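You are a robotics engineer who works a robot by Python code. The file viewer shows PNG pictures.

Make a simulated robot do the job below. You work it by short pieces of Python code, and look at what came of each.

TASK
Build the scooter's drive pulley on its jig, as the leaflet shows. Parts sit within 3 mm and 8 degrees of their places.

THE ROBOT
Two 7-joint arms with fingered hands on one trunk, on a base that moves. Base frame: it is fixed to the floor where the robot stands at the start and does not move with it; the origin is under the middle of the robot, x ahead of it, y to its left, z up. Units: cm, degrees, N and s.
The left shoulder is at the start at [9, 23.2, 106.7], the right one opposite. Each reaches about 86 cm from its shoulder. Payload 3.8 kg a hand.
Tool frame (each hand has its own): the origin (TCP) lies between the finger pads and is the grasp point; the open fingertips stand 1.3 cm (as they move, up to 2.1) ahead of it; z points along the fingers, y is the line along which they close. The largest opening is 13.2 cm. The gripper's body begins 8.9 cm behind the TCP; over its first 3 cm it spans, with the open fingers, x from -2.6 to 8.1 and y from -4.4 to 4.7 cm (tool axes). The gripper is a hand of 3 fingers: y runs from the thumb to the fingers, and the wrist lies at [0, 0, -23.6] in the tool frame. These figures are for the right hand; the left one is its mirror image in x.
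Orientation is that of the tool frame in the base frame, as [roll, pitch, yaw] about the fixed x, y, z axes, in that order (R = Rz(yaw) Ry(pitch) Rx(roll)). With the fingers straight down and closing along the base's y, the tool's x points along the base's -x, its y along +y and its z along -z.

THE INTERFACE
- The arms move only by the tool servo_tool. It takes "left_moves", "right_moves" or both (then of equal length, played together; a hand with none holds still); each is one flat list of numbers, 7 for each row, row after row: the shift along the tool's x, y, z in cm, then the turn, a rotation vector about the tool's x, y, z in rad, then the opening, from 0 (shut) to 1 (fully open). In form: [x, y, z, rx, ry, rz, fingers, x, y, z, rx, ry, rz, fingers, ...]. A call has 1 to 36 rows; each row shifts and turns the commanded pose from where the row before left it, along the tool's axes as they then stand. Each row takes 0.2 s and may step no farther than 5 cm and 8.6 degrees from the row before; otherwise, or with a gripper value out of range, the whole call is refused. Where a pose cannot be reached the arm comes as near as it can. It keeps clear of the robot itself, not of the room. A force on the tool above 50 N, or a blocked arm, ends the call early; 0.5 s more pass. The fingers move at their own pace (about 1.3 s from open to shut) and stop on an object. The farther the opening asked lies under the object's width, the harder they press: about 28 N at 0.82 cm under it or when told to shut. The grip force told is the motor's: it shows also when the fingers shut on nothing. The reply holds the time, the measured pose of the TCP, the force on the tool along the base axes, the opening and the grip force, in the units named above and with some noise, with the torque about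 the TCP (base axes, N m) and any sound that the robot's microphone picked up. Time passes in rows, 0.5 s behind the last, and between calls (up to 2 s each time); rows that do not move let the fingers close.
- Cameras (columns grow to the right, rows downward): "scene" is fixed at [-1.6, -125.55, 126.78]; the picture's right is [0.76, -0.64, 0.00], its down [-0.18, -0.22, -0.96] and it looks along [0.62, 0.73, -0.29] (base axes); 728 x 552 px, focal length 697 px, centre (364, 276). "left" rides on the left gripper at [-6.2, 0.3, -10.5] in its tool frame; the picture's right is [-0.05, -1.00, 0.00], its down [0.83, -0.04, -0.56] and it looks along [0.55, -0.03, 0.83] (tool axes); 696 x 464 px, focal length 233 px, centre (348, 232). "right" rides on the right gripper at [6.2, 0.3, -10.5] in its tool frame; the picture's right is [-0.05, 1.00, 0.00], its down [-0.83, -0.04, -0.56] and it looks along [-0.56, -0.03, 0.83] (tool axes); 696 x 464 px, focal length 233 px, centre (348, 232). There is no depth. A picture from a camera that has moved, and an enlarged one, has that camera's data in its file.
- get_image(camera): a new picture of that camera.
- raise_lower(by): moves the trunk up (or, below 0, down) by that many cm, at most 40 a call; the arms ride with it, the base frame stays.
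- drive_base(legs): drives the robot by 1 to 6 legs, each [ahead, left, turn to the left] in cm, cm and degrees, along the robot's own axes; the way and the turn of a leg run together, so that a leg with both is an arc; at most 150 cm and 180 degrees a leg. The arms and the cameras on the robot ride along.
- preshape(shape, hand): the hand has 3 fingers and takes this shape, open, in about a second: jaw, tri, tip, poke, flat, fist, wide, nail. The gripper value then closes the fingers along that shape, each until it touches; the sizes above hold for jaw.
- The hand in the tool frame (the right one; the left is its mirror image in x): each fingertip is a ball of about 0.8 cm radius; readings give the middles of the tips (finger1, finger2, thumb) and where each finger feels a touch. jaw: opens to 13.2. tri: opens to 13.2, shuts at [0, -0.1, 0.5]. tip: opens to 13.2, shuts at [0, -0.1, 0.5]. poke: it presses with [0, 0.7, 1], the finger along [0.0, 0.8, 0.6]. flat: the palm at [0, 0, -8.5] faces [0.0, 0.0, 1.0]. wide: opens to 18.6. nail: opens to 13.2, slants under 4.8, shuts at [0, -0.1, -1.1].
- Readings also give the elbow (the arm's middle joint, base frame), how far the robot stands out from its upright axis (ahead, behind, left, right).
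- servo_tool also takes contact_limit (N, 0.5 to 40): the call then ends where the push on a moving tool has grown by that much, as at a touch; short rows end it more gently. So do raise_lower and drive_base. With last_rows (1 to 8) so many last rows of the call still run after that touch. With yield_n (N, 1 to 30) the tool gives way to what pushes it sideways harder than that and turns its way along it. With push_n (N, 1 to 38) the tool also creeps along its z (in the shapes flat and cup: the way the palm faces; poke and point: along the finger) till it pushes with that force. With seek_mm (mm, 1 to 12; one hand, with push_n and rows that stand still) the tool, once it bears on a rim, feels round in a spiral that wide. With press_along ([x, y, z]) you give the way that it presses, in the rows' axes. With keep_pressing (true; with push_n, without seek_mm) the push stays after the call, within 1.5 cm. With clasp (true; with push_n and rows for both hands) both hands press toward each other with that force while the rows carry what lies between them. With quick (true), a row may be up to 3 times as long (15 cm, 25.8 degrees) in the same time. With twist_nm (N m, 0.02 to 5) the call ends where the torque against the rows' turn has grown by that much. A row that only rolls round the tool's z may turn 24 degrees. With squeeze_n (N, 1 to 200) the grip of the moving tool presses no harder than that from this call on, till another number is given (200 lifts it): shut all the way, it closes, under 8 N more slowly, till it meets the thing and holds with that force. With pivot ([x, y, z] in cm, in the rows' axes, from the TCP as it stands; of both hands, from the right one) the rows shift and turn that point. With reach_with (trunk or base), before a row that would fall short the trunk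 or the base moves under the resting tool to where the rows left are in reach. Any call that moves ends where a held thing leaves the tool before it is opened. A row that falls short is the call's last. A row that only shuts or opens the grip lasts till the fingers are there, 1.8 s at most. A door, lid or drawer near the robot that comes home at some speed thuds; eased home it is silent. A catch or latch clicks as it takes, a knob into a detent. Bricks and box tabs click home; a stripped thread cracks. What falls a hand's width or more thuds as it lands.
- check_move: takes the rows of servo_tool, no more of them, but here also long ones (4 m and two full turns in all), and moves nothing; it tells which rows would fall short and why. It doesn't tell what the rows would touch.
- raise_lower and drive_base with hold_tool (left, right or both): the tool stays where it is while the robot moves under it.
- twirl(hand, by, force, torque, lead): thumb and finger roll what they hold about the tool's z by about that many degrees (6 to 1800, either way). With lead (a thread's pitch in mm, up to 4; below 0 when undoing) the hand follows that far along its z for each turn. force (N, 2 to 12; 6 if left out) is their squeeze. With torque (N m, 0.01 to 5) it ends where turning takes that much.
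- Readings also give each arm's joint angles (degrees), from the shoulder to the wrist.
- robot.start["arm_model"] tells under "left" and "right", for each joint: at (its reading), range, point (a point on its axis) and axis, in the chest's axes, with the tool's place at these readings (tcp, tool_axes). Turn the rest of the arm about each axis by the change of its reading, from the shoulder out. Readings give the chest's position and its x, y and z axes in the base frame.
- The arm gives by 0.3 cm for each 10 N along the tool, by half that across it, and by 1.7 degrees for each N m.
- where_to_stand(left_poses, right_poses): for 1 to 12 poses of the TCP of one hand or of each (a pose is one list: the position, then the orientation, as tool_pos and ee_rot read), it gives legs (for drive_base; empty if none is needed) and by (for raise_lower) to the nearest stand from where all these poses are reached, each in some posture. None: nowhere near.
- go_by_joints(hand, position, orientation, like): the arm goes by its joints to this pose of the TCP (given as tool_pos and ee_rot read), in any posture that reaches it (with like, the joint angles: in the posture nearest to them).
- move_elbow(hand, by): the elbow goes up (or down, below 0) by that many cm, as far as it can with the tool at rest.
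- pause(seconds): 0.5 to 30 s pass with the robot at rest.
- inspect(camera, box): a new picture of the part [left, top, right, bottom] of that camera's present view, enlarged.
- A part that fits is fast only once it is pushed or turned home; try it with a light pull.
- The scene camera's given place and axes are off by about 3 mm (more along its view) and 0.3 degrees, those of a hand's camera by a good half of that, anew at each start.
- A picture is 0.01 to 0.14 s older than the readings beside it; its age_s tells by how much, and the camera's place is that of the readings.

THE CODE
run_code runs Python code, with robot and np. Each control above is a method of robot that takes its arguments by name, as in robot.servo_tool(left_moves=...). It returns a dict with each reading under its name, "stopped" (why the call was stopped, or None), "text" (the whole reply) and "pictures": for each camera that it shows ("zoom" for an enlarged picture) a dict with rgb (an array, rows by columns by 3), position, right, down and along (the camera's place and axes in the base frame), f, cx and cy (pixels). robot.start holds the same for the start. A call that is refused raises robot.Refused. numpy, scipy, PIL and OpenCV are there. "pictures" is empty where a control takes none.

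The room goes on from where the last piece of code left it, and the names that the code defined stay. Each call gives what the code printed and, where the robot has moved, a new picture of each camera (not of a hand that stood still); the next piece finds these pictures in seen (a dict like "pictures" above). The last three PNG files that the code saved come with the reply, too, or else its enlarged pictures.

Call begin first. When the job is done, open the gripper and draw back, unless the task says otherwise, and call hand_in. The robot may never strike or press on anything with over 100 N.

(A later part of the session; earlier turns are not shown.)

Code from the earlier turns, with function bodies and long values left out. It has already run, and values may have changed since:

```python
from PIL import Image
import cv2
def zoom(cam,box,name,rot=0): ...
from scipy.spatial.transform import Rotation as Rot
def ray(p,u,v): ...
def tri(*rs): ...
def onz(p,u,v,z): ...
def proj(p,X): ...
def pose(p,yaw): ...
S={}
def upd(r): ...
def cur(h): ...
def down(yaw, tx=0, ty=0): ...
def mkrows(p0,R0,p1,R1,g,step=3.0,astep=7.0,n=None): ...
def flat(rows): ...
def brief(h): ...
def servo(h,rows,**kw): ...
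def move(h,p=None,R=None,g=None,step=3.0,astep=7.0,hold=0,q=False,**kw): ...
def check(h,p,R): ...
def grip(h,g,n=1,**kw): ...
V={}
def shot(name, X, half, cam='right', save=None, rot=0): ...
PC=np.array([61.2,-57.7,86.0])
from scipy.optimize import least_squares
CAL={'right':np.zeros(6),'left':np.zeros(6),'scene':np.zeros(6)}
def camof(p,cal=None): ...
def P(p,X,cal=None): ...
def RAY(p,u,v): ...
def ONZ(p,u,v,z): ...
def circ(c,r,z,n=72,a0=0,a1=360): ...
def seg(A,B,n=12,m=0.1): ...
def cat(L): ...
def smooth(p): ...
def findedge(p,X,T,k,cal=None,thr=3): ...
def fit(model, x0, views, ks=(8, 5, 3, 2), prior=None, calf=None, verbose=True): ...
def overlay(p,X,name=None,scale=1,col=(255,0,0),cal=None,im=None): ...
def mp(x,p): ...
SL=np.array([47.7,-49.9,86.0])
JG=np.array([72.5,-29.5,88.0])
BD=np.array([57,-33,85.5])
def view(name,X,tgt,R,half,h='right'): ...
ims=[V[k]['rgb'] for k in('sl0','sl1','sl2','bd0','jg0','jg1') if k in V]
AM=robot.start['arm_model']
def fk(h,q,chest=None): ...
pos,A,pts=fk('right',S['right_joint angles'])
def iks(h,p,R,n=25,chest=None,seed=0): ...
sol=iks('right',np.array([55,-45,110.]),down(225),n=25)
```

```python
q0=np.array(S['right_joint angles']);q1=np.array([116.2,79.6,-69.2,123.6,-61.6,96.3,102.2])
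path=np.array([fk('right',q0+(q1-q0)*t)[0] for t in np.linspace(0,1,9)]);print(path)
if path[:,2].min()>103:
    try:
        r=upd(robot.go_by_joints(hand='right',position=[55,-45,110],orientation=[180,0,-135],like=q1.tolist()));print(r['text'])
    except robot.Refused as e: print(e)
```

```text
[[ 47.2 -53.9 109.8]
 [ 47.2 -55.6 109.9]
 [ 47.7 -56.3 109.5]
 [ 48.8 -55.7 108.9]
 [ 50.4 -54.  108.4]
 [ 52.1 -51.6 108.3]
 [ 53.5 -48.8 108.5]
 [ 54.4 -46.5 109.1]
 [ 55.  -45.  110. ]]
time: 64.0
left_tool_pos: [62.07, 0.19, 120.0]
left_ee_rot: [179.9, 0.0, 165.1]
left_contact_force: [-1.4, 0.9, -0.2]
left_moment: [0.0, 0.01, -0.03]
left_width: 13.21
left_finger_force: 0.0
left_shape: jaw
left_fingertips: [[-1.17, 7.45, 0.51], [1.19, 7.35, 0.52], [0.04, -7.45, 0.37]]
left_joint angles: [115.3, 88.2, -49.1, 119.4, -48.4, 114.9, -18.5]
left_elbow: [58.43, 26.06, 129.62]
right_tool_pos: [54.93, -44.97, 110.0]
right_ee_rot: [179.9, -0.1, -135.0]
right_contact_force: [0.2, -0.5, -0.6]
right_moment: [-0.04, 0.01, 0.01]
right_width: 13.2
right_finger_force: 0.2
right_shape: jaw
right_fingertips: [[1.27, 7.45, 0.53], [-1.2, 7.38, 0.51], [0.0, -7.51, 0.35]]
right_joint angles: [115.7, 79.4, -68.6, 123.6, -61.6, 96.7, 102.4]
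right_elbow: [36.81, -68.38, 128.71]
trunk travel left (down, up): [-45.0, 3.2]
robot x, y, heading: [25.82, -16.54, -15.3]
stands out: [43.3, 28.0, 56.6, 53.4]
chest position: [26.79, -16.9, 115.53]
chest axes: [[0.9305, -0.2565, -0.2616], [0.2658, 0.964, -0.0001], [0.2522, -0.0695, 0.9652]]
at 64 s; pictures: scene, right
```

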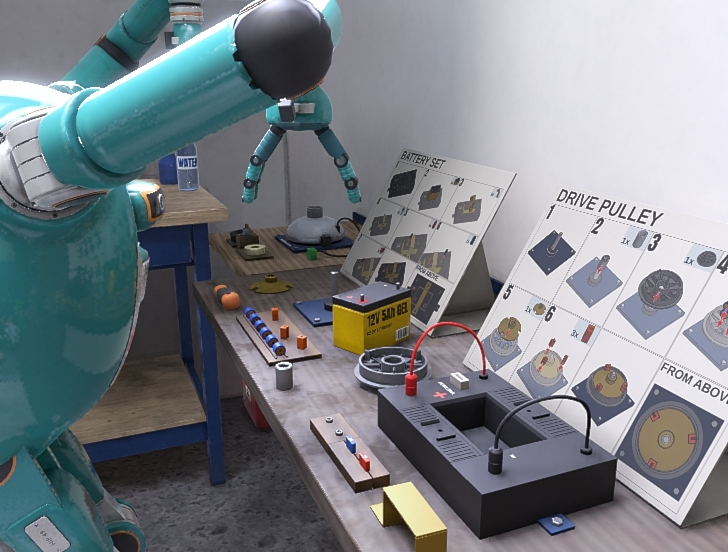

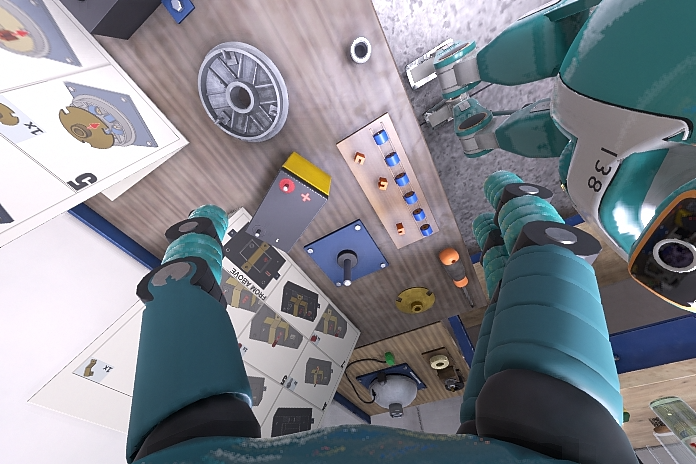

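```python
np.set_printoptions(precision=2)
PL=np.array([72.1,-8.9,85])
view('bd0',BD,[56,-35,99],down(255),8)
view('jg0',JG,[68,-29,101],down(195),8)
view('jg1',JG,[71,-31,99],down(255),8)
view('jg2',JG,[73,-30,99],down(345),8)
view('pl0',PL,[69,-14,97],down(275),6)
view('bd1',BD,[59,-32,97],down(345),8)
ims=[V[k]['rgb'] for k in('bd0','jg0','jg1','jg2','pl0','bd1') if k in V]
while len(ims)<6: ims.append(ims[0]*0)
Image.fromarray(np.vstack([np.hstack(ims[0:3]),np.hstack(ims[3:6])])).save('a.png')
```

```text
bd0 right: p=[56.01, -34.94, 99.03] r=[179.9, 0.0, -105.0] F=[0.4, -0.7, -0.7] M=[-0.01, -0.02, 0.01] w=13.2 gf=0.1 stop=None [0.01 0.06 0.03] [107.8, 59.0, -73.9, 128.7, -77.2, 86.0, 92.6]
jg0 right: p=[68.27, -29.12, 100.96] r=[-179.9, 0.0, -165.3] F=[0.7, 0.1, 0.0] M=[0.0, 0.03, -0.02] w=13.2 gf=0.0 stop=None [ 0.27 -0.12 -0.04] [114.5, 41.3, -78.8, 97.2, -75.9, 87.6, 139.9]
jg1 right: p=[70.88, -31.0, 99.0] r=[-179.7, 0.2, -104.8] F=[-0.6, -1.0, -0.3] M=[-0.01, 0.05, 0.03] w=13.2 gf=0.2 stop=None [-0.12  0.    0.  ] [109.9, 40.8, -76.7, 92.6, -80.1, 88.8, 74.7]
jg2 right: p=[73.12, -30.03, 99.11] r=[180.0, 0.0, -15.0] F=[-0.3, -0.9, -0.4] M=[0.02, -0.03, 0.01] w=13.2 gf=0.1 stop=None [ 0.12 -0.03  0.11] [107.7, 36.0, -72.5, 85.2, -83.2, 92.9, -17.9]
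pl0 right: p=[68.79, -13.96, 96.95] r=[-179.9, 0.1, -85.0] F=[0.0, -0.2, 0.3] M=[0.02, 0.01, 0.0] w=13.2 gf=0.0 stop=None [-0.21  0.04 -0.05] [115.2, 15.6, -77.1, 79.7, -81.2, 87.5, 67.6]
bd1 right: p=[58.94, -31.81, 97.17] r=[-180.0, 0.4, -14.8] F=[-0.8, 0.6, -0.2] M=[-0.02, 0.03, 0.02] w=13.2 gf=0.1 stop=None [-0.06  0.19  0.17] [103.7, 49.9, -71.0, 121.6, -81.9, 89.6, 3.8]
at 80 s; pictures: scene, right
```

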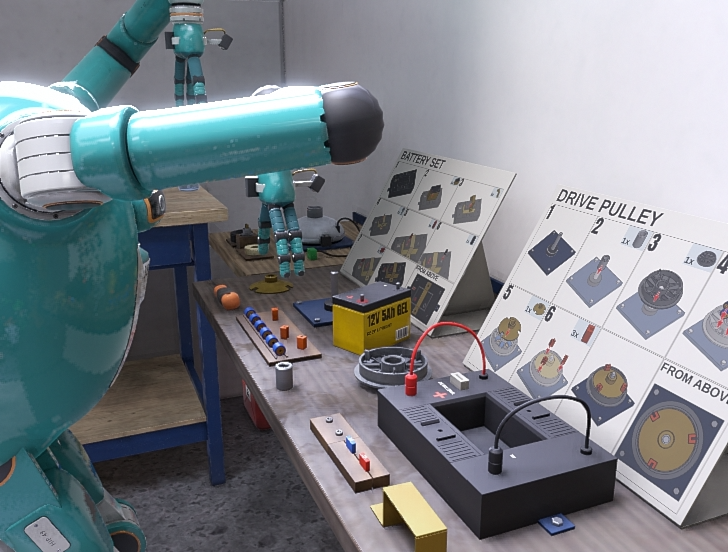

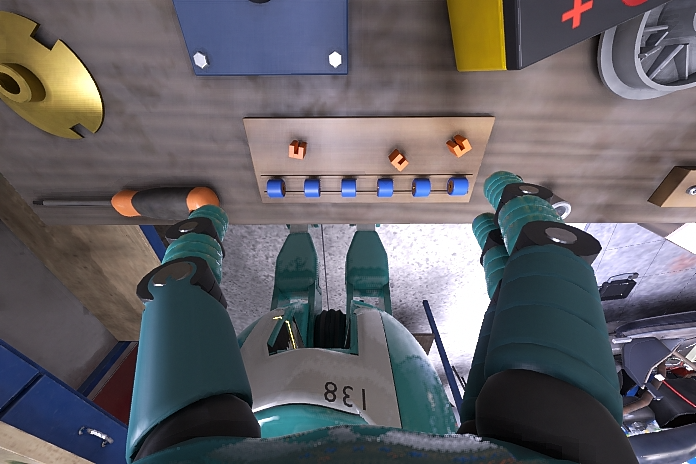

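```python
Image.fromarray(np.vstack([np.hstack(ims[0:2]),np.hstack(ims[2:4]),np.hstack(ims[4:6])])).save('m1.png')
print(list(V))
# rectify every full view onto the bench plane and match by SIFT
def ortho(p,z,x0,y0,W,H,s):
    gx,gy=np.meshgrid(x0+(np.arange(W)+.5)/s,y0-(np.arange(H)+.5)/s)
    X=np.c_[gx.ravel(),gy.ravel(),np.full(gx.size,z)]
    uv=P(p,X);o,M=camof(p);uv[((X-o)@M[:,2])<1]=-100
    uv=(uv-0.5).astype(np.float32)
    return cv2.remap(p['rgb'],uv[:,0].reshape(H,W),uv[:,1].reshape(H,W),cv2.INTER_CUBIC)
o=[ortho(V[k],84.2,65,-22,600,600,40) for k in('jg0','jg1','jg2')]
Image.fromarray(np.hstack(o)).save('m2.png')
```

```text
['pul0', 'pul1', 'pul3', 'pul4', 'pul5', 'pul6', 'sl0', 'sl1', 'sl2', 'bd0', 'jg0', 'jg1', 'jg2', 'pl0', 'bd1']
at 80 s; pictures: m1.png, m2.png
```

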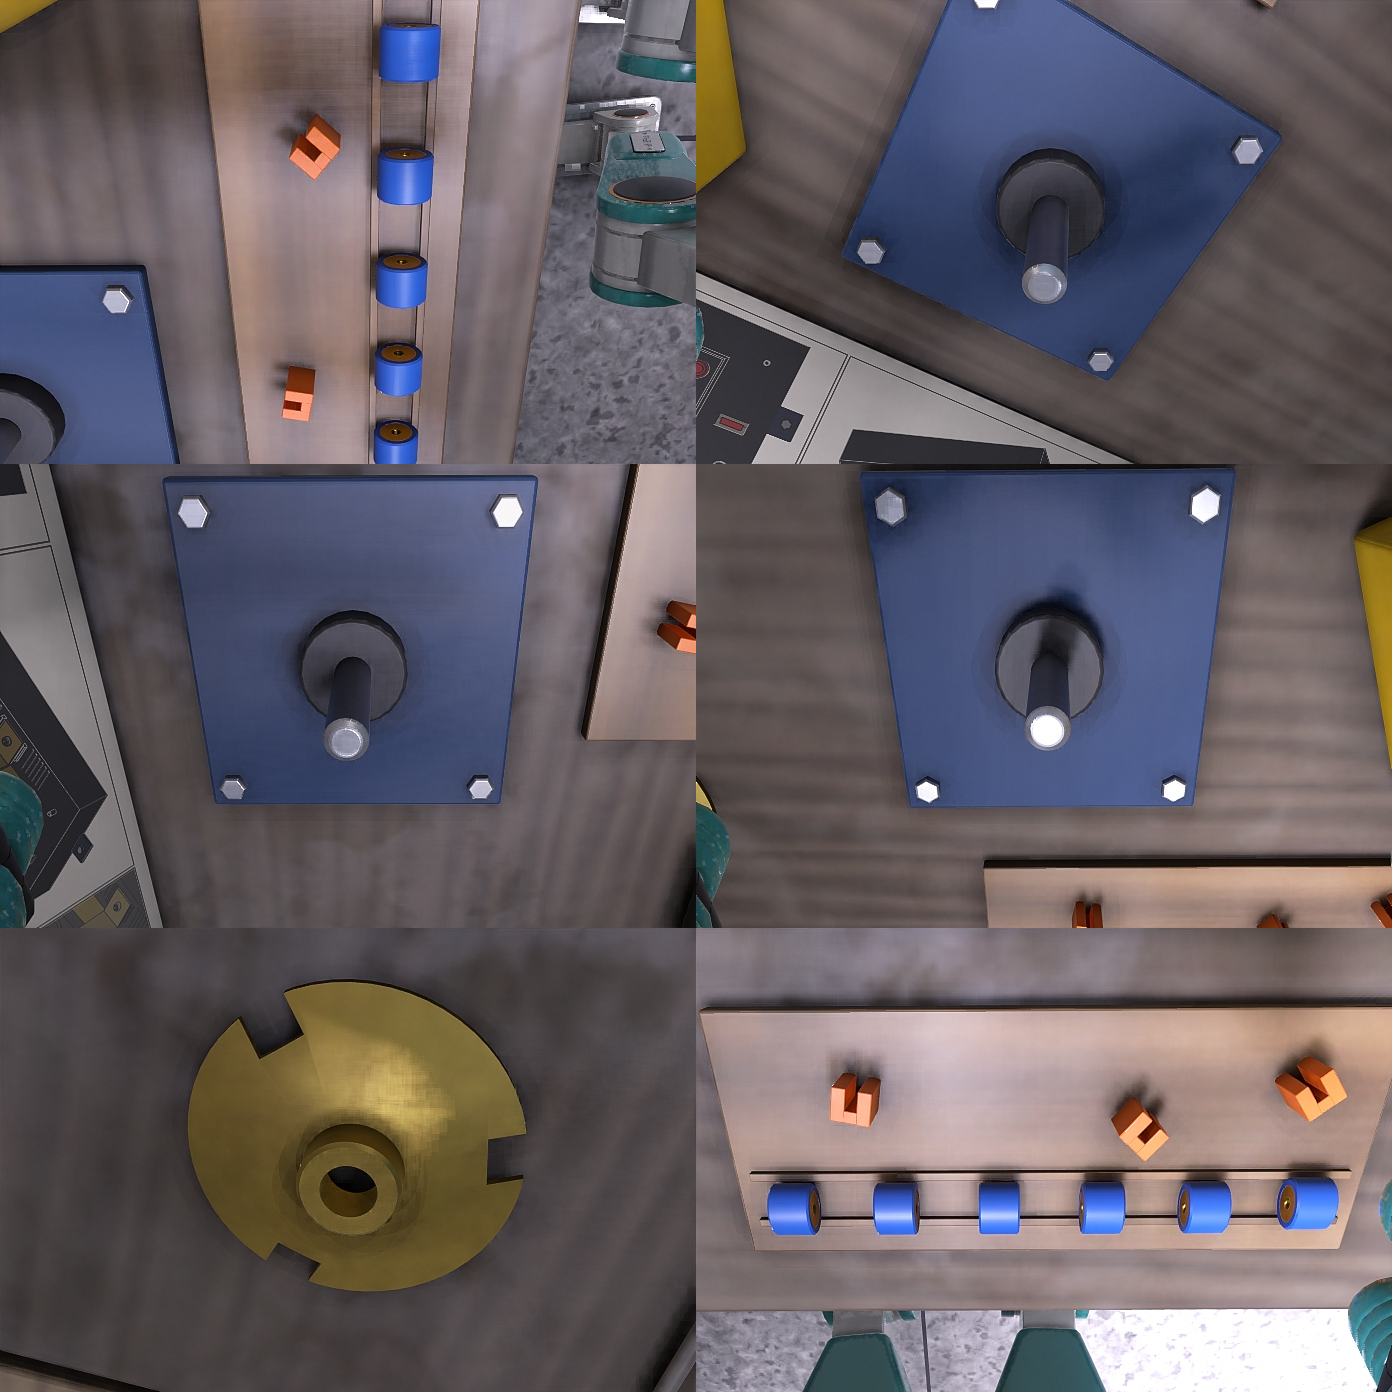

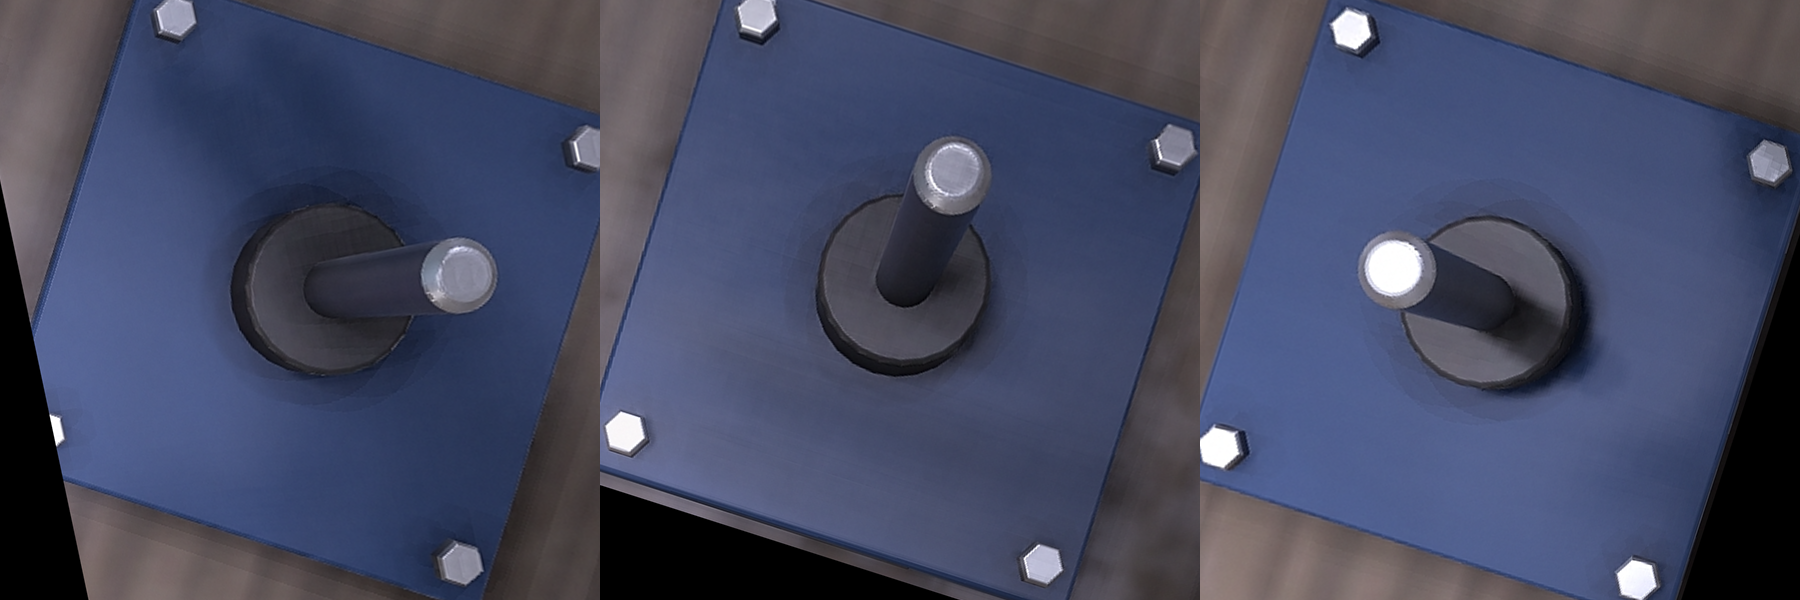

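```python
sift=cv2.SIFT_create(contrastThreshold=0.02)
def feats(p):
    im=cv2.resize(p['rgb'],None,fx=2,fy=2,interpolation=cv2.INTER_CUBIC)
    hsv=cv2.cvtColor(im,cv2.COLOR_RGB2HSV)
    teal=((hsv[...,0]>80)&(hsv[...,0]<103)&(hsv[...,1]>70)).astype(np.uint8)
    teal=cv2.dilate(cv2.morphologyEx(teal,cv2.MORPH_OPEN,np.ones((5,5))),np.ones((45,45)))
    teal[800:]=1
    k,d=sift.detectAndCompute(cv2.cvtColor(im,cv2.COLOR_RGB2GRAY),(1-teal)*255)
    return np.array([(np.array(x.pt)+0.25)/2 for x in k]),d,np.array([x.size for x in k])/2
def matchviews(fulls,gate=4):
    Fs=[feats(p) for p in fulls];bf=cv2.BFMatcher();M=[]
    for i in range(len(fulls)):
        for j in range(i):
            for a,b in bf.knnMatch(Fs[i][1],Fs[j][1],k=2):
                if a.distance<0.72*b.distance and Fs[i][2][a.queryIdx]<6:
                    M.append((i,j,*Fs[i][0][a.queryIdx],*Fs[j][0][a.trainIdx]))
    return np.array(M)
def epi(M,fulls,cal):
    cams=[camof(p,cal) for p in fulls];O=np.array([c[0] for c in cams]);Ms=np.array([c[1] for c in cams])
    i=M[:,0].astype(int);j=M[:,1].astype(int);f=fulls[0]['f']
    def dirs(k,uv):
        d=np.c_[(uv[:,0]-348)/f,(uv[:,1]-232)/f,np.ones(len(k))];d=np.einsum('nab,nb->na',Ms[k],d);return d/np.linalg.norm(d,axis=1)[:,None]
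    a=dirs(i,M[:,2:4]);b=dirs(j,M[:,4:6]);t=O[j]-O[i]
    e=(np.cross(a,b)*t).sum(1)/np.sqrt((np.cross(t,a)**2).sum(1)+(np.cross(t,b)**2).sum(1))
    return e*f,np.linalg.norm(t,axis=1)
fulls=[dict(V[k]['full'],cam='right') for k in V]
M=matchviews(fulls);e,bl=epi(M,fulls,np.zeros(6));M=M[(abs(e)<4)&(bl>2)];print(len(M))
def irls(res,x0,sig,it=8,c=2.0):
    # res(x) in units of its noise; hard Gaussian prior sig about x0
    x=np.array(x0,float);x0=x.copy();sig=np.array(sig,float)
    for k in range(it):
        r=res(x);w=1/np.sqrt(1+(r/(c*(3 if k<2 else 1)))**2)
        J=np.array([(res(x+np.eye(len(x))[i]*1e-4)-r)/1e-4 for i in range(len(x))]).T
        A=np.vstack([J*w[:,None],np.diag(1/sig)]);b=np.r_[r*w,(x-x0)/sig]
        x=x-np.linalg.lstsq(A,b,rcond=None)[0]
    return x,np.sqrt(np.diag(np.linalg.inv(A.T@A)))
np.set_printoptions(precision=3)
c,sd=irls(lambda x:epi(M,fulls,x)[0]/0.5,np.zeros(6),[.17]*6,c=1.0)
print(c,sd,np.median(abs(epi(M,fulls,np.zeros(6))[0])),np.median(abs(epi(M,fulls,c)[0])))
c_sift=c
```

```text
5181
[-0.133  0.075  0.094  0.107 -0.086  0.002] [0.007 0.092 0.137 0.014 0.014 0.015] 0.3233132878390151 0.27679781638988576
at 80 s; pictures: none, as the robot has not moved
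```

```python
CAL['right']=c_sift.copy()
move('right',[55,-48,103],down(255),q=True)
def camview(name,X,az,el,dist,half,h='right',roll=0,dry=False):
    # put the camera at azimuth az, elevation el from X, with X straight along the line camera->TCP region
    sgn=1 if h=='right' else -1
    dvec=np.array([np.cos(np.radians(az))*np.cos(np.radians(el)),np.sin(np.radians(az))*np.cos(np.radians(el)),np.sin(np.radians(el))])
    # with the tool down and the camera on the az side, the sight line 'look' degrees off the tool z
    look=22
    yaw=az if h=='right' else az+180
    R=down(yaw,0,-sgn*(90-el-look))
    R=R*Rot.from_rotvec(np.radians(roll)*np.array([-sgn*np.sin(np.radians(look)),0,np.cos(np.radians(look))]))
    tgt=np.array(X)+dvec*dist-R.apply([sgn*6.2,0.3,-10.5])
    if dry: return tgt,R
    return view(name,X,tgt,R,half,h)
for az,el in[(185,40),(185,88)]:
    t,R=camview('x',PC,az,el,26,7,dry=True);print(t,R.as_euler('xyz',degrees=True),R.apply([0,0,1]),check('right',t,R))
```

```text
[ 51.749 -58.828  96.352] [ 180.   28. -175.] [ 0.468  0.041 -0.883] every row is in reach
right fingertips at the last pose, as now bent (base frame): [[50.3, -51.6, 95.1], [52.5, -51.4, 96.2], [52.6, -66.4, 95.8]]
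[ 62.549 -57.883  99.997] [ 180.  -20. -175.] [-0.341 -0.03  -0.94 ] every row is in reach
right fingertips at the last pose, as now bent (base frame): [[60.7, -50.7, 99.7], [62.9, -50.5, 98.9], [63.1, -65.5, 99.4]]
at 83 s; pictures: scene, right
```

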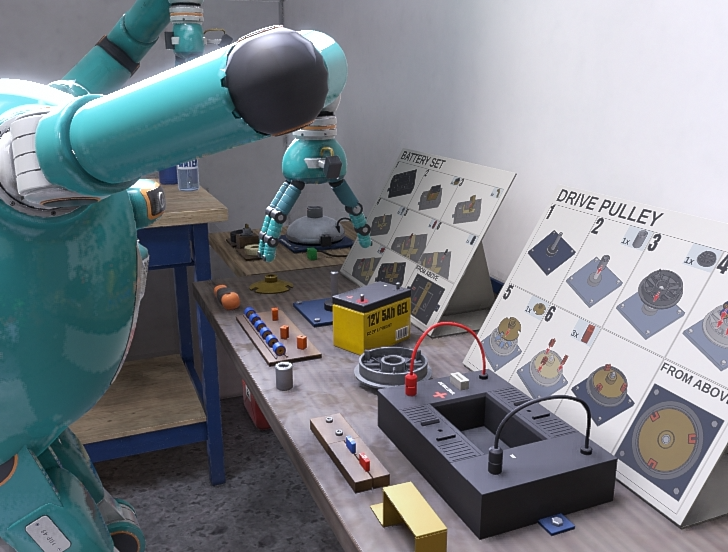

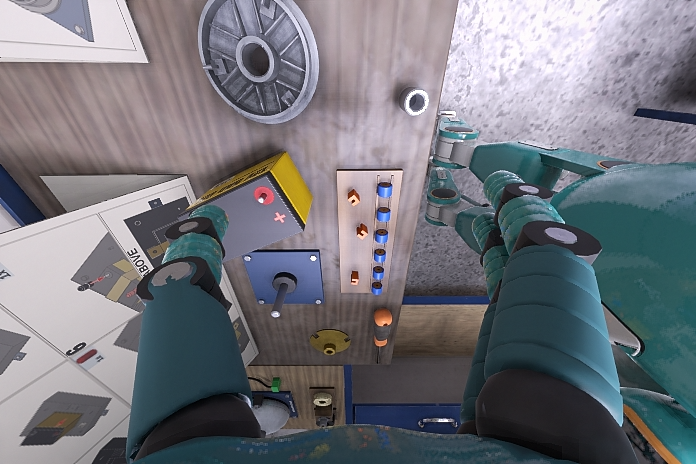

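```python
X=PC+[0.4,1.5,0]
t,R=camview('x',X,178,88,26,7,dry=True);view('pul7',PC,t,R,7)
t,R=camview('x',X,178,40,26,7,dry=True);view('pul8',PC,t,R,6)
p=shot('sl3',SL,3)
ims=[V[k]['rgb'] for k in('pul7','pul8','sl3') if k in V]
Image.fromarray(np.hstack(ims)).save('m1.png')
```

```text
pul7 right: p=[62.86, -56.55, 99.62] r=[179.9, -20.0, 177.9] F=[0.4, -0.9, 0.4] M=[0.03, -0.03, -0.02] w=13.2 gf=0.0 stop=None [-0.06 -0.   -0.38] [105.0, 68.4, -83.8, 87.1, -68.0, 103.6, 118.0]
pul8 right hand would fall short: row 6 (row 6: joint 4 at its end (1 is at the shoulder); short by 1.3 cm and 6.0 degrees; another posture of the arm reaches the last pose; with reach_with the robot looks for a place from which the rows are in reach)
right fingertips at the last pose, as now bent (base frame): [[51.6, -48.8, 95.5], [53.7, -48.9, 96.6], [52.1, -63.8, 96.2]]
at 86 s; pictures: scene, right, m1.png
```

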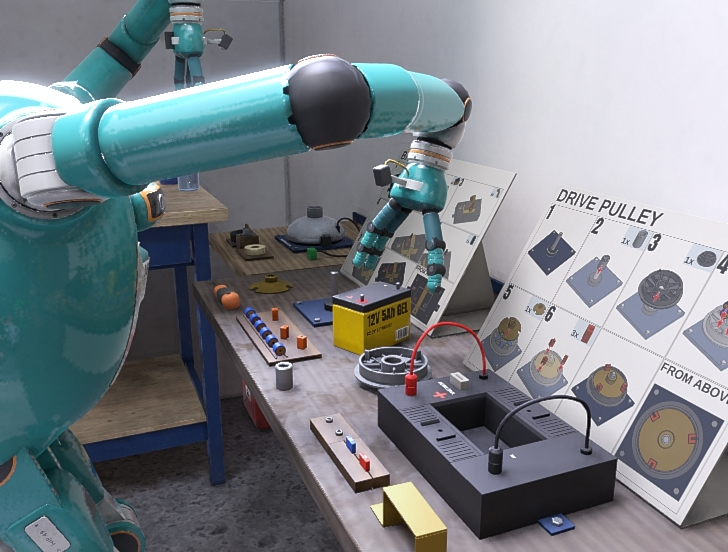

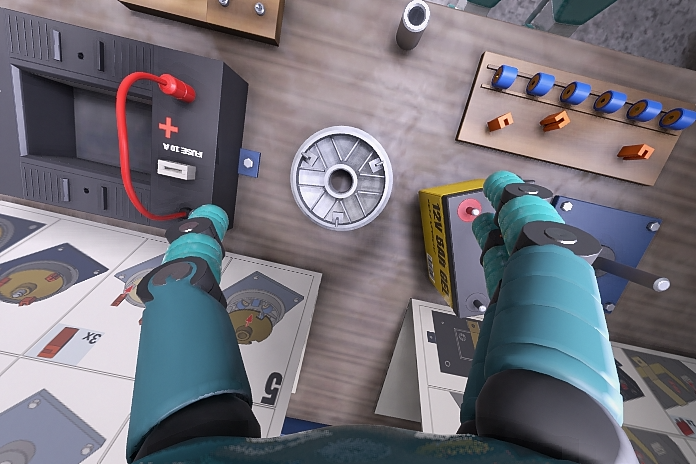

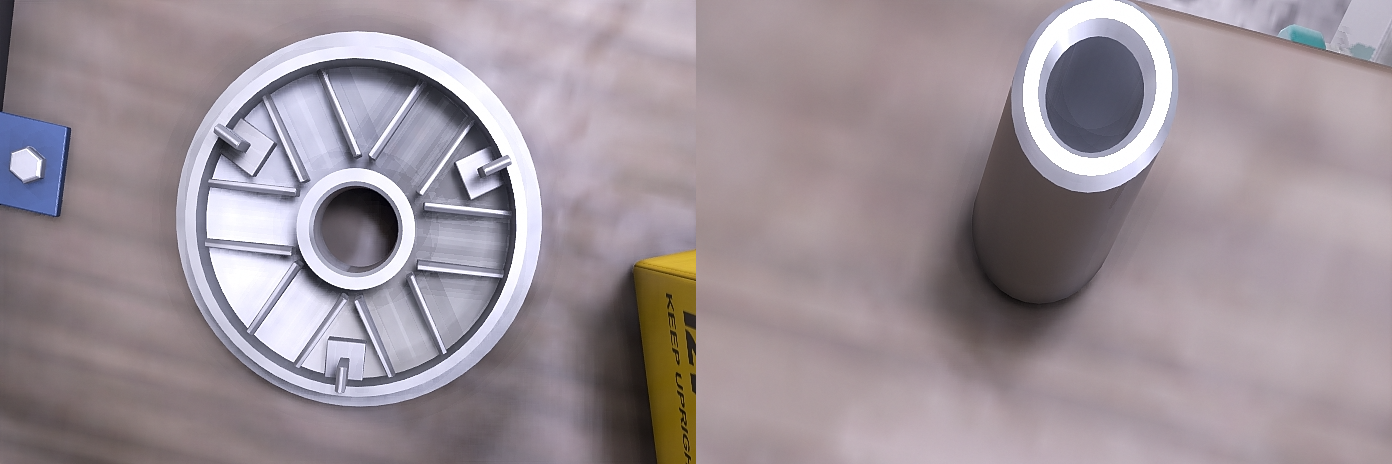

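```python
t,R=camview('x',X,178,48,25,7,dry=True);view('pul8',PC,t,R,6)
p=shot('sl4',SL,3)
def fit(model,x0,views,ks=(8,5,3,2),prior=None,calf=None,verbose=True,extra=None,noise=1.5):
    x=np.array(x0,float);x0=x.copy();sig=np.array(prior if prior is not None else [3]*len(x),float)
    for k in ks:
        E=[findedge(p,*model(x,p),k,None if calf is None else calf(x,p)) for p in views]
        def res(x):
            o=[]
            for p,(e,nn,ok) in zip(views,E):
                uv=P(p,model(x,p)[0],None if calf is None else calf(x,p));o.append((((uv-e)*nn).sum(1))[ok])
            if extra: o.append(extra(x))
            return np.concatenate(o)
        for it in range(3):
            r=res(x);w=1/np.sqrt(1+(r/max(0.6,k/3))**2)/noise
            J=np.array([(res(x+np.eye(len(x))[i]*1e-4)-r)/1e-4 for i in range(len(x))]).T
            A=np.vstack([J*w[:,None],np.diag(1/sig)]);b=np.r_[r*w,(x-x0)/sig]
            x=x-np.linalg.lstsq(A,b,rcond=None)[0]
    if verbose:
        rr=res(x);print('n',len(rr),'med',round(float(np.median(abs(rr))),2),'in1px',round(float((abs(rr)<1).mean()),2))
    return x
vs=[V[f'pul{i}'] for i in (0,1,3,4,5,6,7,8) if f'pul{i}' in V]
x0=np.r_[61.09,-57.65,1.24,1.74,86.6,4.68,5.03,86.3,5.9,84.0]
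xp=fit(mp,x0,vs,ks=(8,6,5,4,3,2),prior=[.3]*10);print(xp)
for p in vs:
    xx=fit(lambda y,p:mp(np.r_[y,xp[2:]],p),xp[:2],[p],ks=(5,3,2),verbose=False);print(xx-xp[:2])
ims=[overlay(p,mp(xp,p)[0]) for p in vs]
Image.fromarray(np.vstack([np.hstack([ims[0],ims[5]]),np.hstack(ims[6:8])])).save('m1.png')
```

```text
pul8 right: p=[54.22, -56.19, 97.06] r=[-179.6, 19.7, 177.8] F=[0.0, -0.7, -0.1] M=[-0.01, 0.03, -0.01] w=13.2 gf=0.1 stop=None [-0.06  0.05  0.23] [94.3, 107.7, -79.3, 141.2, -94.6, 62.5, 136.1]
n 1210 med 0.74 in1px 0.63
[ 61.1   -57.63    1.24    1.714  87.015   4.801   4.878  86.559   5.893  83.755]
[ 0.02  -0.027]
[-0.027 -0.02 ]
[ 0.03  -0.066]
[-0.006  0.03 ]
[ 0.014 -0.019]
[0.01  0.005]
[0.024 0.057]
[0.015 0.011]
at 88 s; pictures: scene, right, m1.png
```

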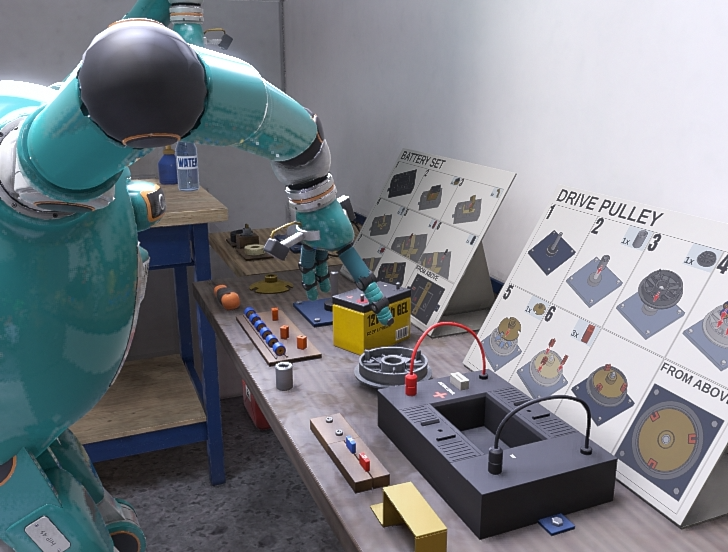

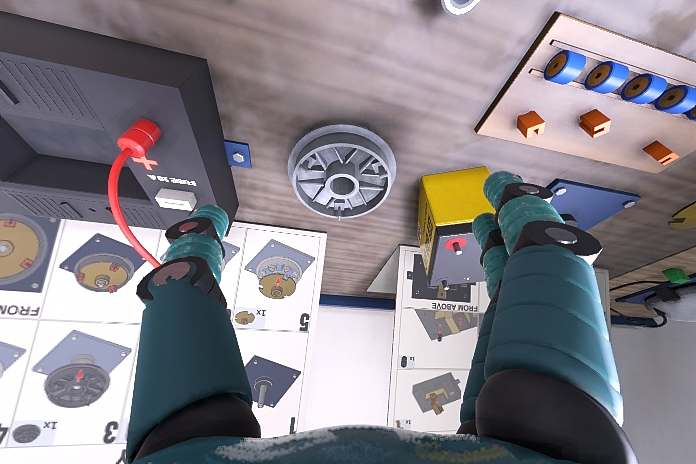

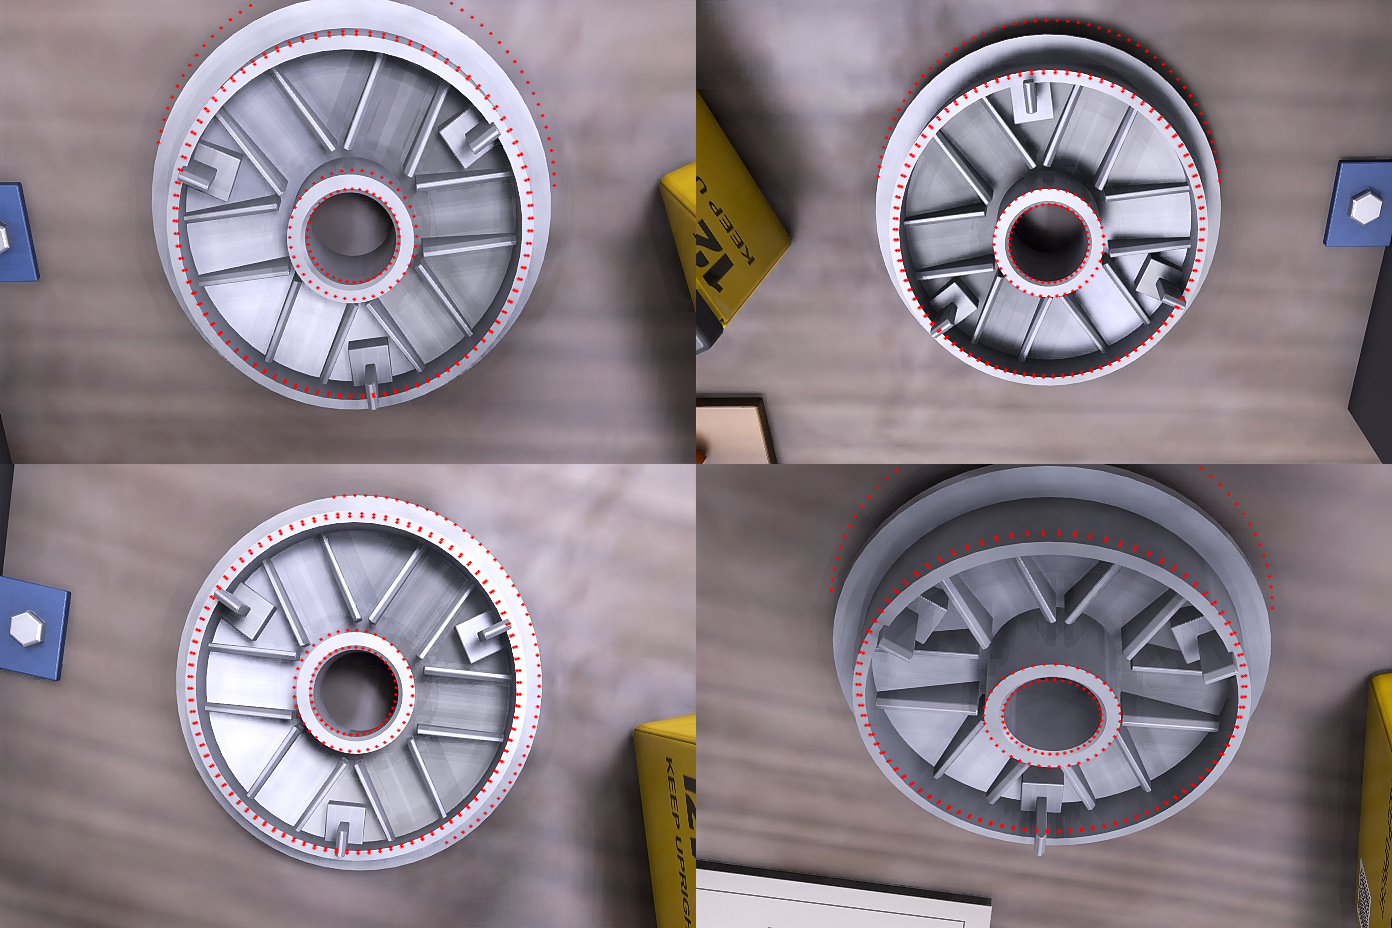

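```python
fulls=[dict(V[k]['full'],cam='right') for k in V if k not in('sl3','sl4')]
M=matchviews(fulls);e,bl=epi(M,fulls,c_sift);M=M[(abs(e)<3)&(bl>2)];print(len(M))
c,sd=irls(lambda x:epi(M,fulls,x)[0]/0.5,np.zeros(6),[.17]*6,c=1.0);print(c,sd);CAL['right']=c
n=len(vs)
def mpv(x,p):
    i=[id(q) for q in vs].index(id(p))
    return mp(np.r_[x[:2]+x[10+2*i:12+2*i],x[2:10]],p)
x0=np.r_[61.09,-57.65,1.24,1.72,86.9,4.65,4.98,86.9,5.85,84.7,np.zeros(2*n)]
x=fit(mpv,x0,vs,ks=(6,5,4,3,2,2),prior=[.3]*10+[.08]*(2*n));print(x[:10]);print(x[10:].reshape(-1,2))
ims=[overlay(p,mpv(x,p)[0]) for p in vs]
Image.fromarray(np.vstack([np.hstack([ims[0],ims[5]]),np.hstack(ims[6:8])])).save('m1.png')
for p in vs: print(np.round(p['tR'].inv().apply(p['position']-p['tp']),3), np.round(p['tR'].inv().apply(p['along']),4),p['age_s'])
```

```text
6251
[-0.142 -0.071  0.281  0.107 -0.098  0.03 ] [0.006 0.014 0.024 0.012 0.012 0.013]
n 2384 med 0.25 in1px 0.97
[ 61.122 -57.647   1.234   1.72   86.679   4.633   4.941  86.768   5.651  85.061]
[[ 0.048 -0.095]
 [-0.049 -0.015]
 [ 0.026 -0.07 ]
 [-0.017  0.041]
 [-0.018  0.017]
 [-0.007  0.04 ]
 [-0.049  0.069]
 [ 0.069  0.013]]
[  6.24    0.294 -10.588] [-0.556 -0.029  0.83 ] 0.078
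[  6.182   0.35  -10.528] [-0.554 -0.032  0.832] 0.081
[  6.12    0.359 -10.412] [-0.554 -0.031  0.832] 0.083
[  6.173   0.209 -10.44 ] [-0.556 -0.031  0.831] 0.088
[  6.096   0.363 -10.489] [-0.555 -0.027  0.832] 0.094
[  6.061   0.231 -10.54 ] [-0.553 -0.029  0.833] 0.066
[  6.214   0.308 -10.604] [-0.552 -0.029  0.833] 0.083
[  6.198   0.158 -10.474] [-0.553 -0.028  0.833] 0.088
at 88 s; pictures: m1.png
```

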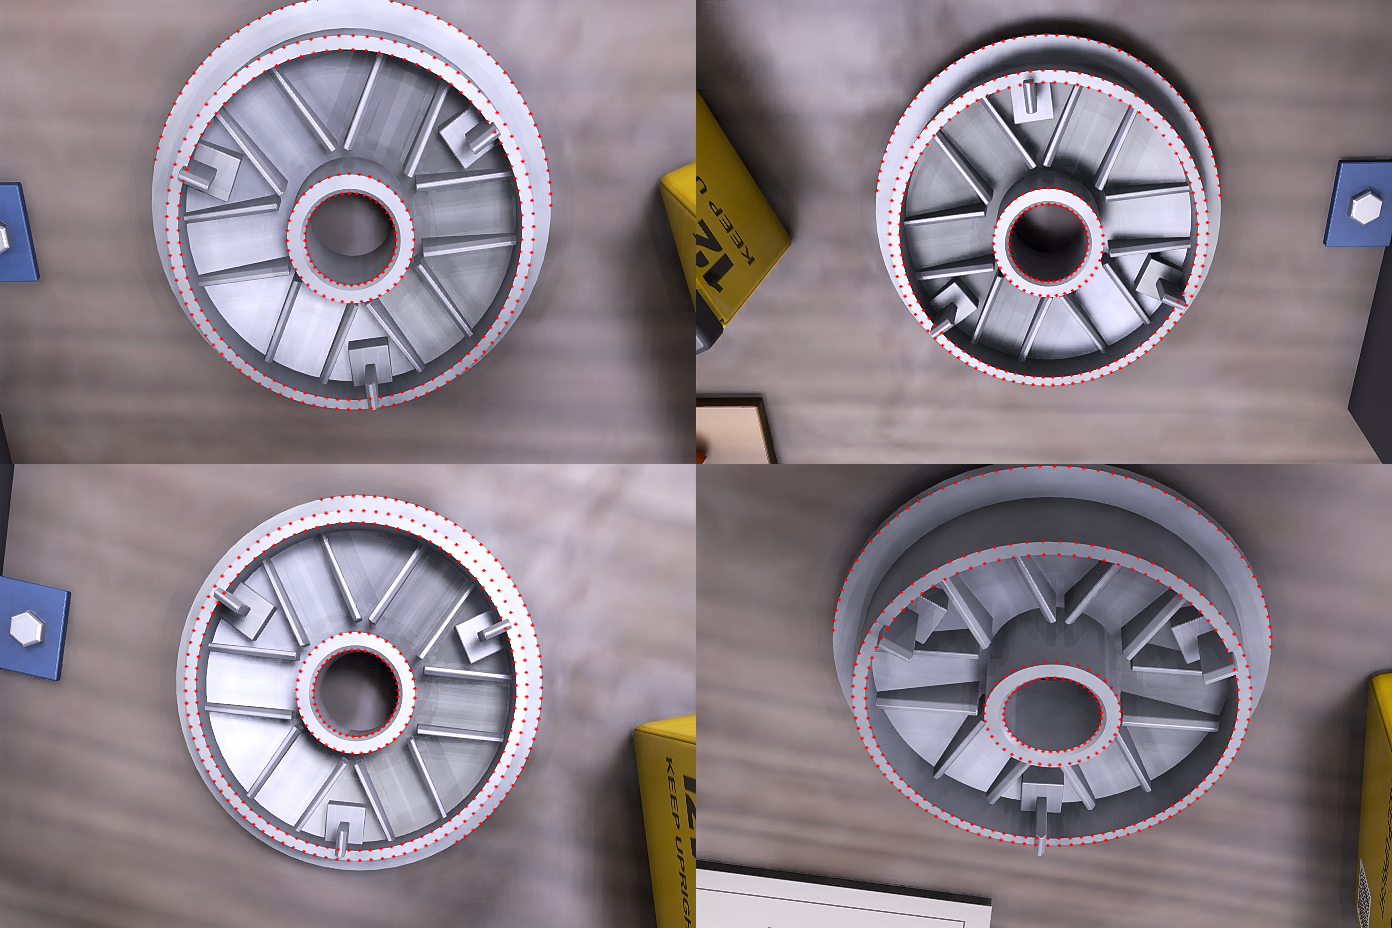

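```python
xp=x[:10].copy();offs=x[10:].reshape(-1,2)
move('right',[50,-52,97],down(225),hold=2)
for i in range(4):
    r=upd(robot.pause(seconds=0.5));g=robot.get_image(camera='right');p=g['pictures']['right']
    tp,tR=cur('right')
    print(r['right_tool_pos'],r['right_ee_rot'],g.get('right_tool_pos'),p['position'],tR.inv().apply(p['position']-tp),tR.inv().apply(p['along']),r['right_joint angles'])
for i in range(3):
    r=grip('right',1.0,2);p=r['pictures']['right'] if 'right' in r['pictures'] else robot.get_image(camera='right')['pictures']['right']
    tp,tR=cur('right')
    print(r['right_tool_pos'],r['right_ee_rot'],p['position'],tR.inv().apply(p['position']-tp),tR.inv().apply(p['along']))
for i in range(6):
    r=servo('right',[[0,0,0.3*(-1)**i,0,0,0,1]]+[[0]*6+[1]]*2);p=r['pictures']['right']
    tp,tR=cur('right')
    print(r['right_tool_pos'],r['right_ee_rot'],p['position'],tR.inv().apply(p['position']-tp),tR.inv().apply(p['along']),fk('right',S['right_joint angles'])[0])
print(g['text'])
```

```text
right: p=[50.09, -52.23, 97.01] r=[-179.6, 0.2, -134.9] F=[-0.7, -0.2, -1.1] M=[0.0, -0.02, 0.01] w=13.2 gf=0.1 stop=None
[50.12, -52.24, 97.01] [-179.7, 0.2, -134.9] None [ 45.67 -56.41 107.48] [  6.058   0.154 -10.492] [-0.554 -0.031  0.832] [96.8, 95.7, -77.3, 137.6, -79.4, 79.9, 92.6]
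[50.12, -52.24, 97.0] [-179.7, 0.2, -134.9] None [ 45.67 -56.41 107.48] [  6.058   0.154 -10.502] [-0.554 -0.031  0.832] [96.8, 95.7, -77.3, 137.6, -79.4, 79.9, 92.6]
[50.12, -52.24, 97.0] [-179.7, 0.2, -134.9] None [ 45.67 -56.41 107.48] [  6.058   0.154 -10.502] [-0.554 -0.031  0.832] [96.8, 95.7, -77.3, 137.6, -79.4, 79.9, 92.6]
[50.12, -52.24, 97.0] [-179.7, 0.2, -134.9] None [ 45.67 -56.41 107.48] [  6.058   0.154 -10.502] [-0.554 -0.031  0.832] [96.8, 95.7, -77.3, 137.6, -79.4, 79.9, 92.6]
[50.12, -52.24, 97.0] [-179.7, 0.2, -134.9] [ 45.67 -56.41 107.48] [  6.058   0.154 -10.502] [-0.554 -0.031  0.832]
[50.12, -52.24, 97.0] [-179.7, 0.2, -134.9] [ 45.67 -56.41 107.48] [  6.058   0.154 -10.502] [-0.554 -0.031  0.832]
[50.12, -52.24, 97.0] [-179.7, 0.2, -134.9] [ 45.67 -56.41 107.48] [  6.058   0.154 -10.502] [-0.554 -0.031  0.832]
Traceback (most recent call last):
  File "code26", line 13, in <module>
    r=servo('right',[[0,0,0.3*(-1)**i,0,0,0,1]]+[[0]*6+[1]]*2);p=r['pictures']['right']
                                                                 ~~~~~~~~~~~~~^^^^^^^^^
KeyError: 'right'
at 94 s; pictures: scene, right
```

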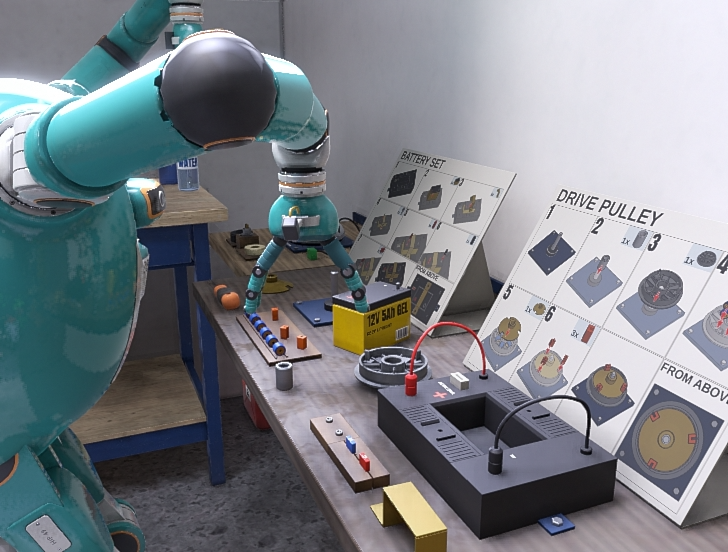

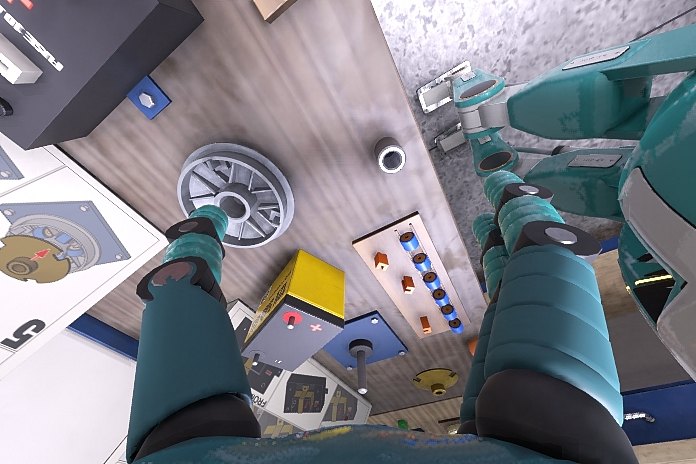

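```python
def msl(x,p):
    return cat([circ(x[:2],x[2],x[4],40),circ(x[:2],x[3],x[4],40)])
svs=[V[k] for k in('sl0','sl1','sl2','sl3')]
c0,_=tri(RAY(V['sl0'],353,255),RAY(V['sl1'],362,275),RAY(V['sl2'],370,272),RAY(V['sl3'],401,86));print(c0,_)
print([np.linalg.norm(ONZ(V['sl2'],u,272,c0[2])-ONZ(V['sl2'],370,272,c0[2])) for u in(273,283,301,313,427,439,457,467)])
def ring(p,x0,ks=(8,6,4,3,2)):
    return fit(lambda y,p:msl(np.r_[y,x0[2:]],p),x0[:2],[p],ks=ks,prior=[.5,.5],verbose=False)
xs=np.r_[c0[:2],0.83,1.05,c0[2]]
def brightring(p,x0):
    # centroid of the bright flat top as a start
    return x0
for p in svs: print(ring(p,xs))
out=[]
for i,d in enumerate([[0,0,0],[.1,0,0],[.1,0,0],[.1,0,0],[0,.1,0],[0,.1,0],[0,.3,0],[0,0,.3],[0,0,.3],[1,0,0],[-1,0,0]]):
    r=servo('right',[d+[0,0,0,1]]+[[0]*6+[1]]*2);p=shot('t',SL,2.5)
    tp,tR=cur('right')
    c=ring(p,xs)
    if i==0: tp0,tR0,cp0,c00=tp,tR,p['position'],c
    print(d,'tcp',tR0.inv().apply(tp-tp0),'cam',tR0.inv().apply(p['position']-cp0),'seen',tR0.inv().apply(np.r_[c-c00,0]),r['right_ee_rot'],tR0.inv().apply(p['along']))
overlay(p,msl(np.r_[c,xs[2:]],p)[0],'m1.png');
```

```text
[ 47.679 -49.759  87.322] [0.1, 0.03, 0.08, 0.13]
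[np.float64(1.1890024185465125), np.float64(1.0664106096296333), np.float64(0.8457536037154508), np.float64(0.6986548257456842), np.float64(0.6985484938438047), np.float64(0.8455977877147648), np.float64(1.066162894587601), np.float64(1.18869448475894)]
[ 47.74  -49.798]
[ 47.721 -49.722]
[ 47.637 -49.785]
[ 47.719 -49.834]
[0, 0, 0] tcp [0. 0. 0.] cam [0. 0. 0.] seen [0. 0. 0.] [-179.7, 0.2, -134.9] [-0.556 -0.03   0.831]
[0.1, 0, 0] tcp [ 0.049  0.078 -0.001] cam [0.149 0.108 0.249] seen [ 0.175 -0.076 -0.   ] [-179.7, 0.2, -134.9] [-0.553 -0.031  0.832]
[0.1, 0, 0] tcp [ 0.268  0.098 -0.231] cam [ 0.191  0.106 -0.021] seen [ 0.022 -0.001 -0.   ] [-179.7, 0.2, -134.9] [-0.554 -0.03   0.832]
[0.1, 0, 0] tcp [ 0.283 -0.014 -0.051] cam [0.269 0.001 0.119] seen [ 0.011  0.017 -0.   ] [-179.7, 0.2, -134.9] [-0.555 -0.029  0.831]
[0, 0.1, 0] tcp [ 0.374  0.064 -0.052] cam [0.234 0.235 0.208] seen [ 0.012 -0.013  0.   ] [-179.7, 0.2, -134.9] [-0.555 -0.032  0.832]
[0, 0.1, 0] tcp [ 0.339  0.255 -0.063] cam [0.368 0.228 0.158] seen [ 0.104 -0.063 -0.   ] [-179.7, 0.2, -134.9] [-0.555 -0.03   0.831]
[0, 0.3, 0] tcp [ 0.346  0.488 -0.034] cam [0.396 0.61  0.275] seen [ 0.134 -0.018 -0.   ] [-179.7, 0.2, -134.9] [-0.555 -0.03   0.831]
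[0, 0, 0.3] tcp [0.459 0.645 0.225] cam [0.524 0.611 0.405] seen [ 0.026  0.016 -0.   ] [-179.7, 0.2, -134.9] [-0.555 -0.031  0.831]
[0, 0, 0.3] tcp [0.191 0.504 0.397] cam [0.327 0.542 0.796] seen [ 0.104 -0.08   0.   ] [-179.7, 0.2, -134.9] [-0.555 -0.03   0.831]
[1, 0, 0] tcp [1.309 0.408 0.543] cam [1.303 0.573 0.882] seen [ 0.097 -0.071  0.   ] [-179.7, 0.2, -134.9] [-0.554 -0.03   0.832]
[-1, 0, 0] tcp [0.291 0.491 0.496] cam [0.327 0.5   0.786] seen [ 0.135 -0.081 -0.   ] [-179.7, 0.2, -134.9] [-0.555 -0.032  0.831]
at 102 s; pictures: scene, right, m1.png
```

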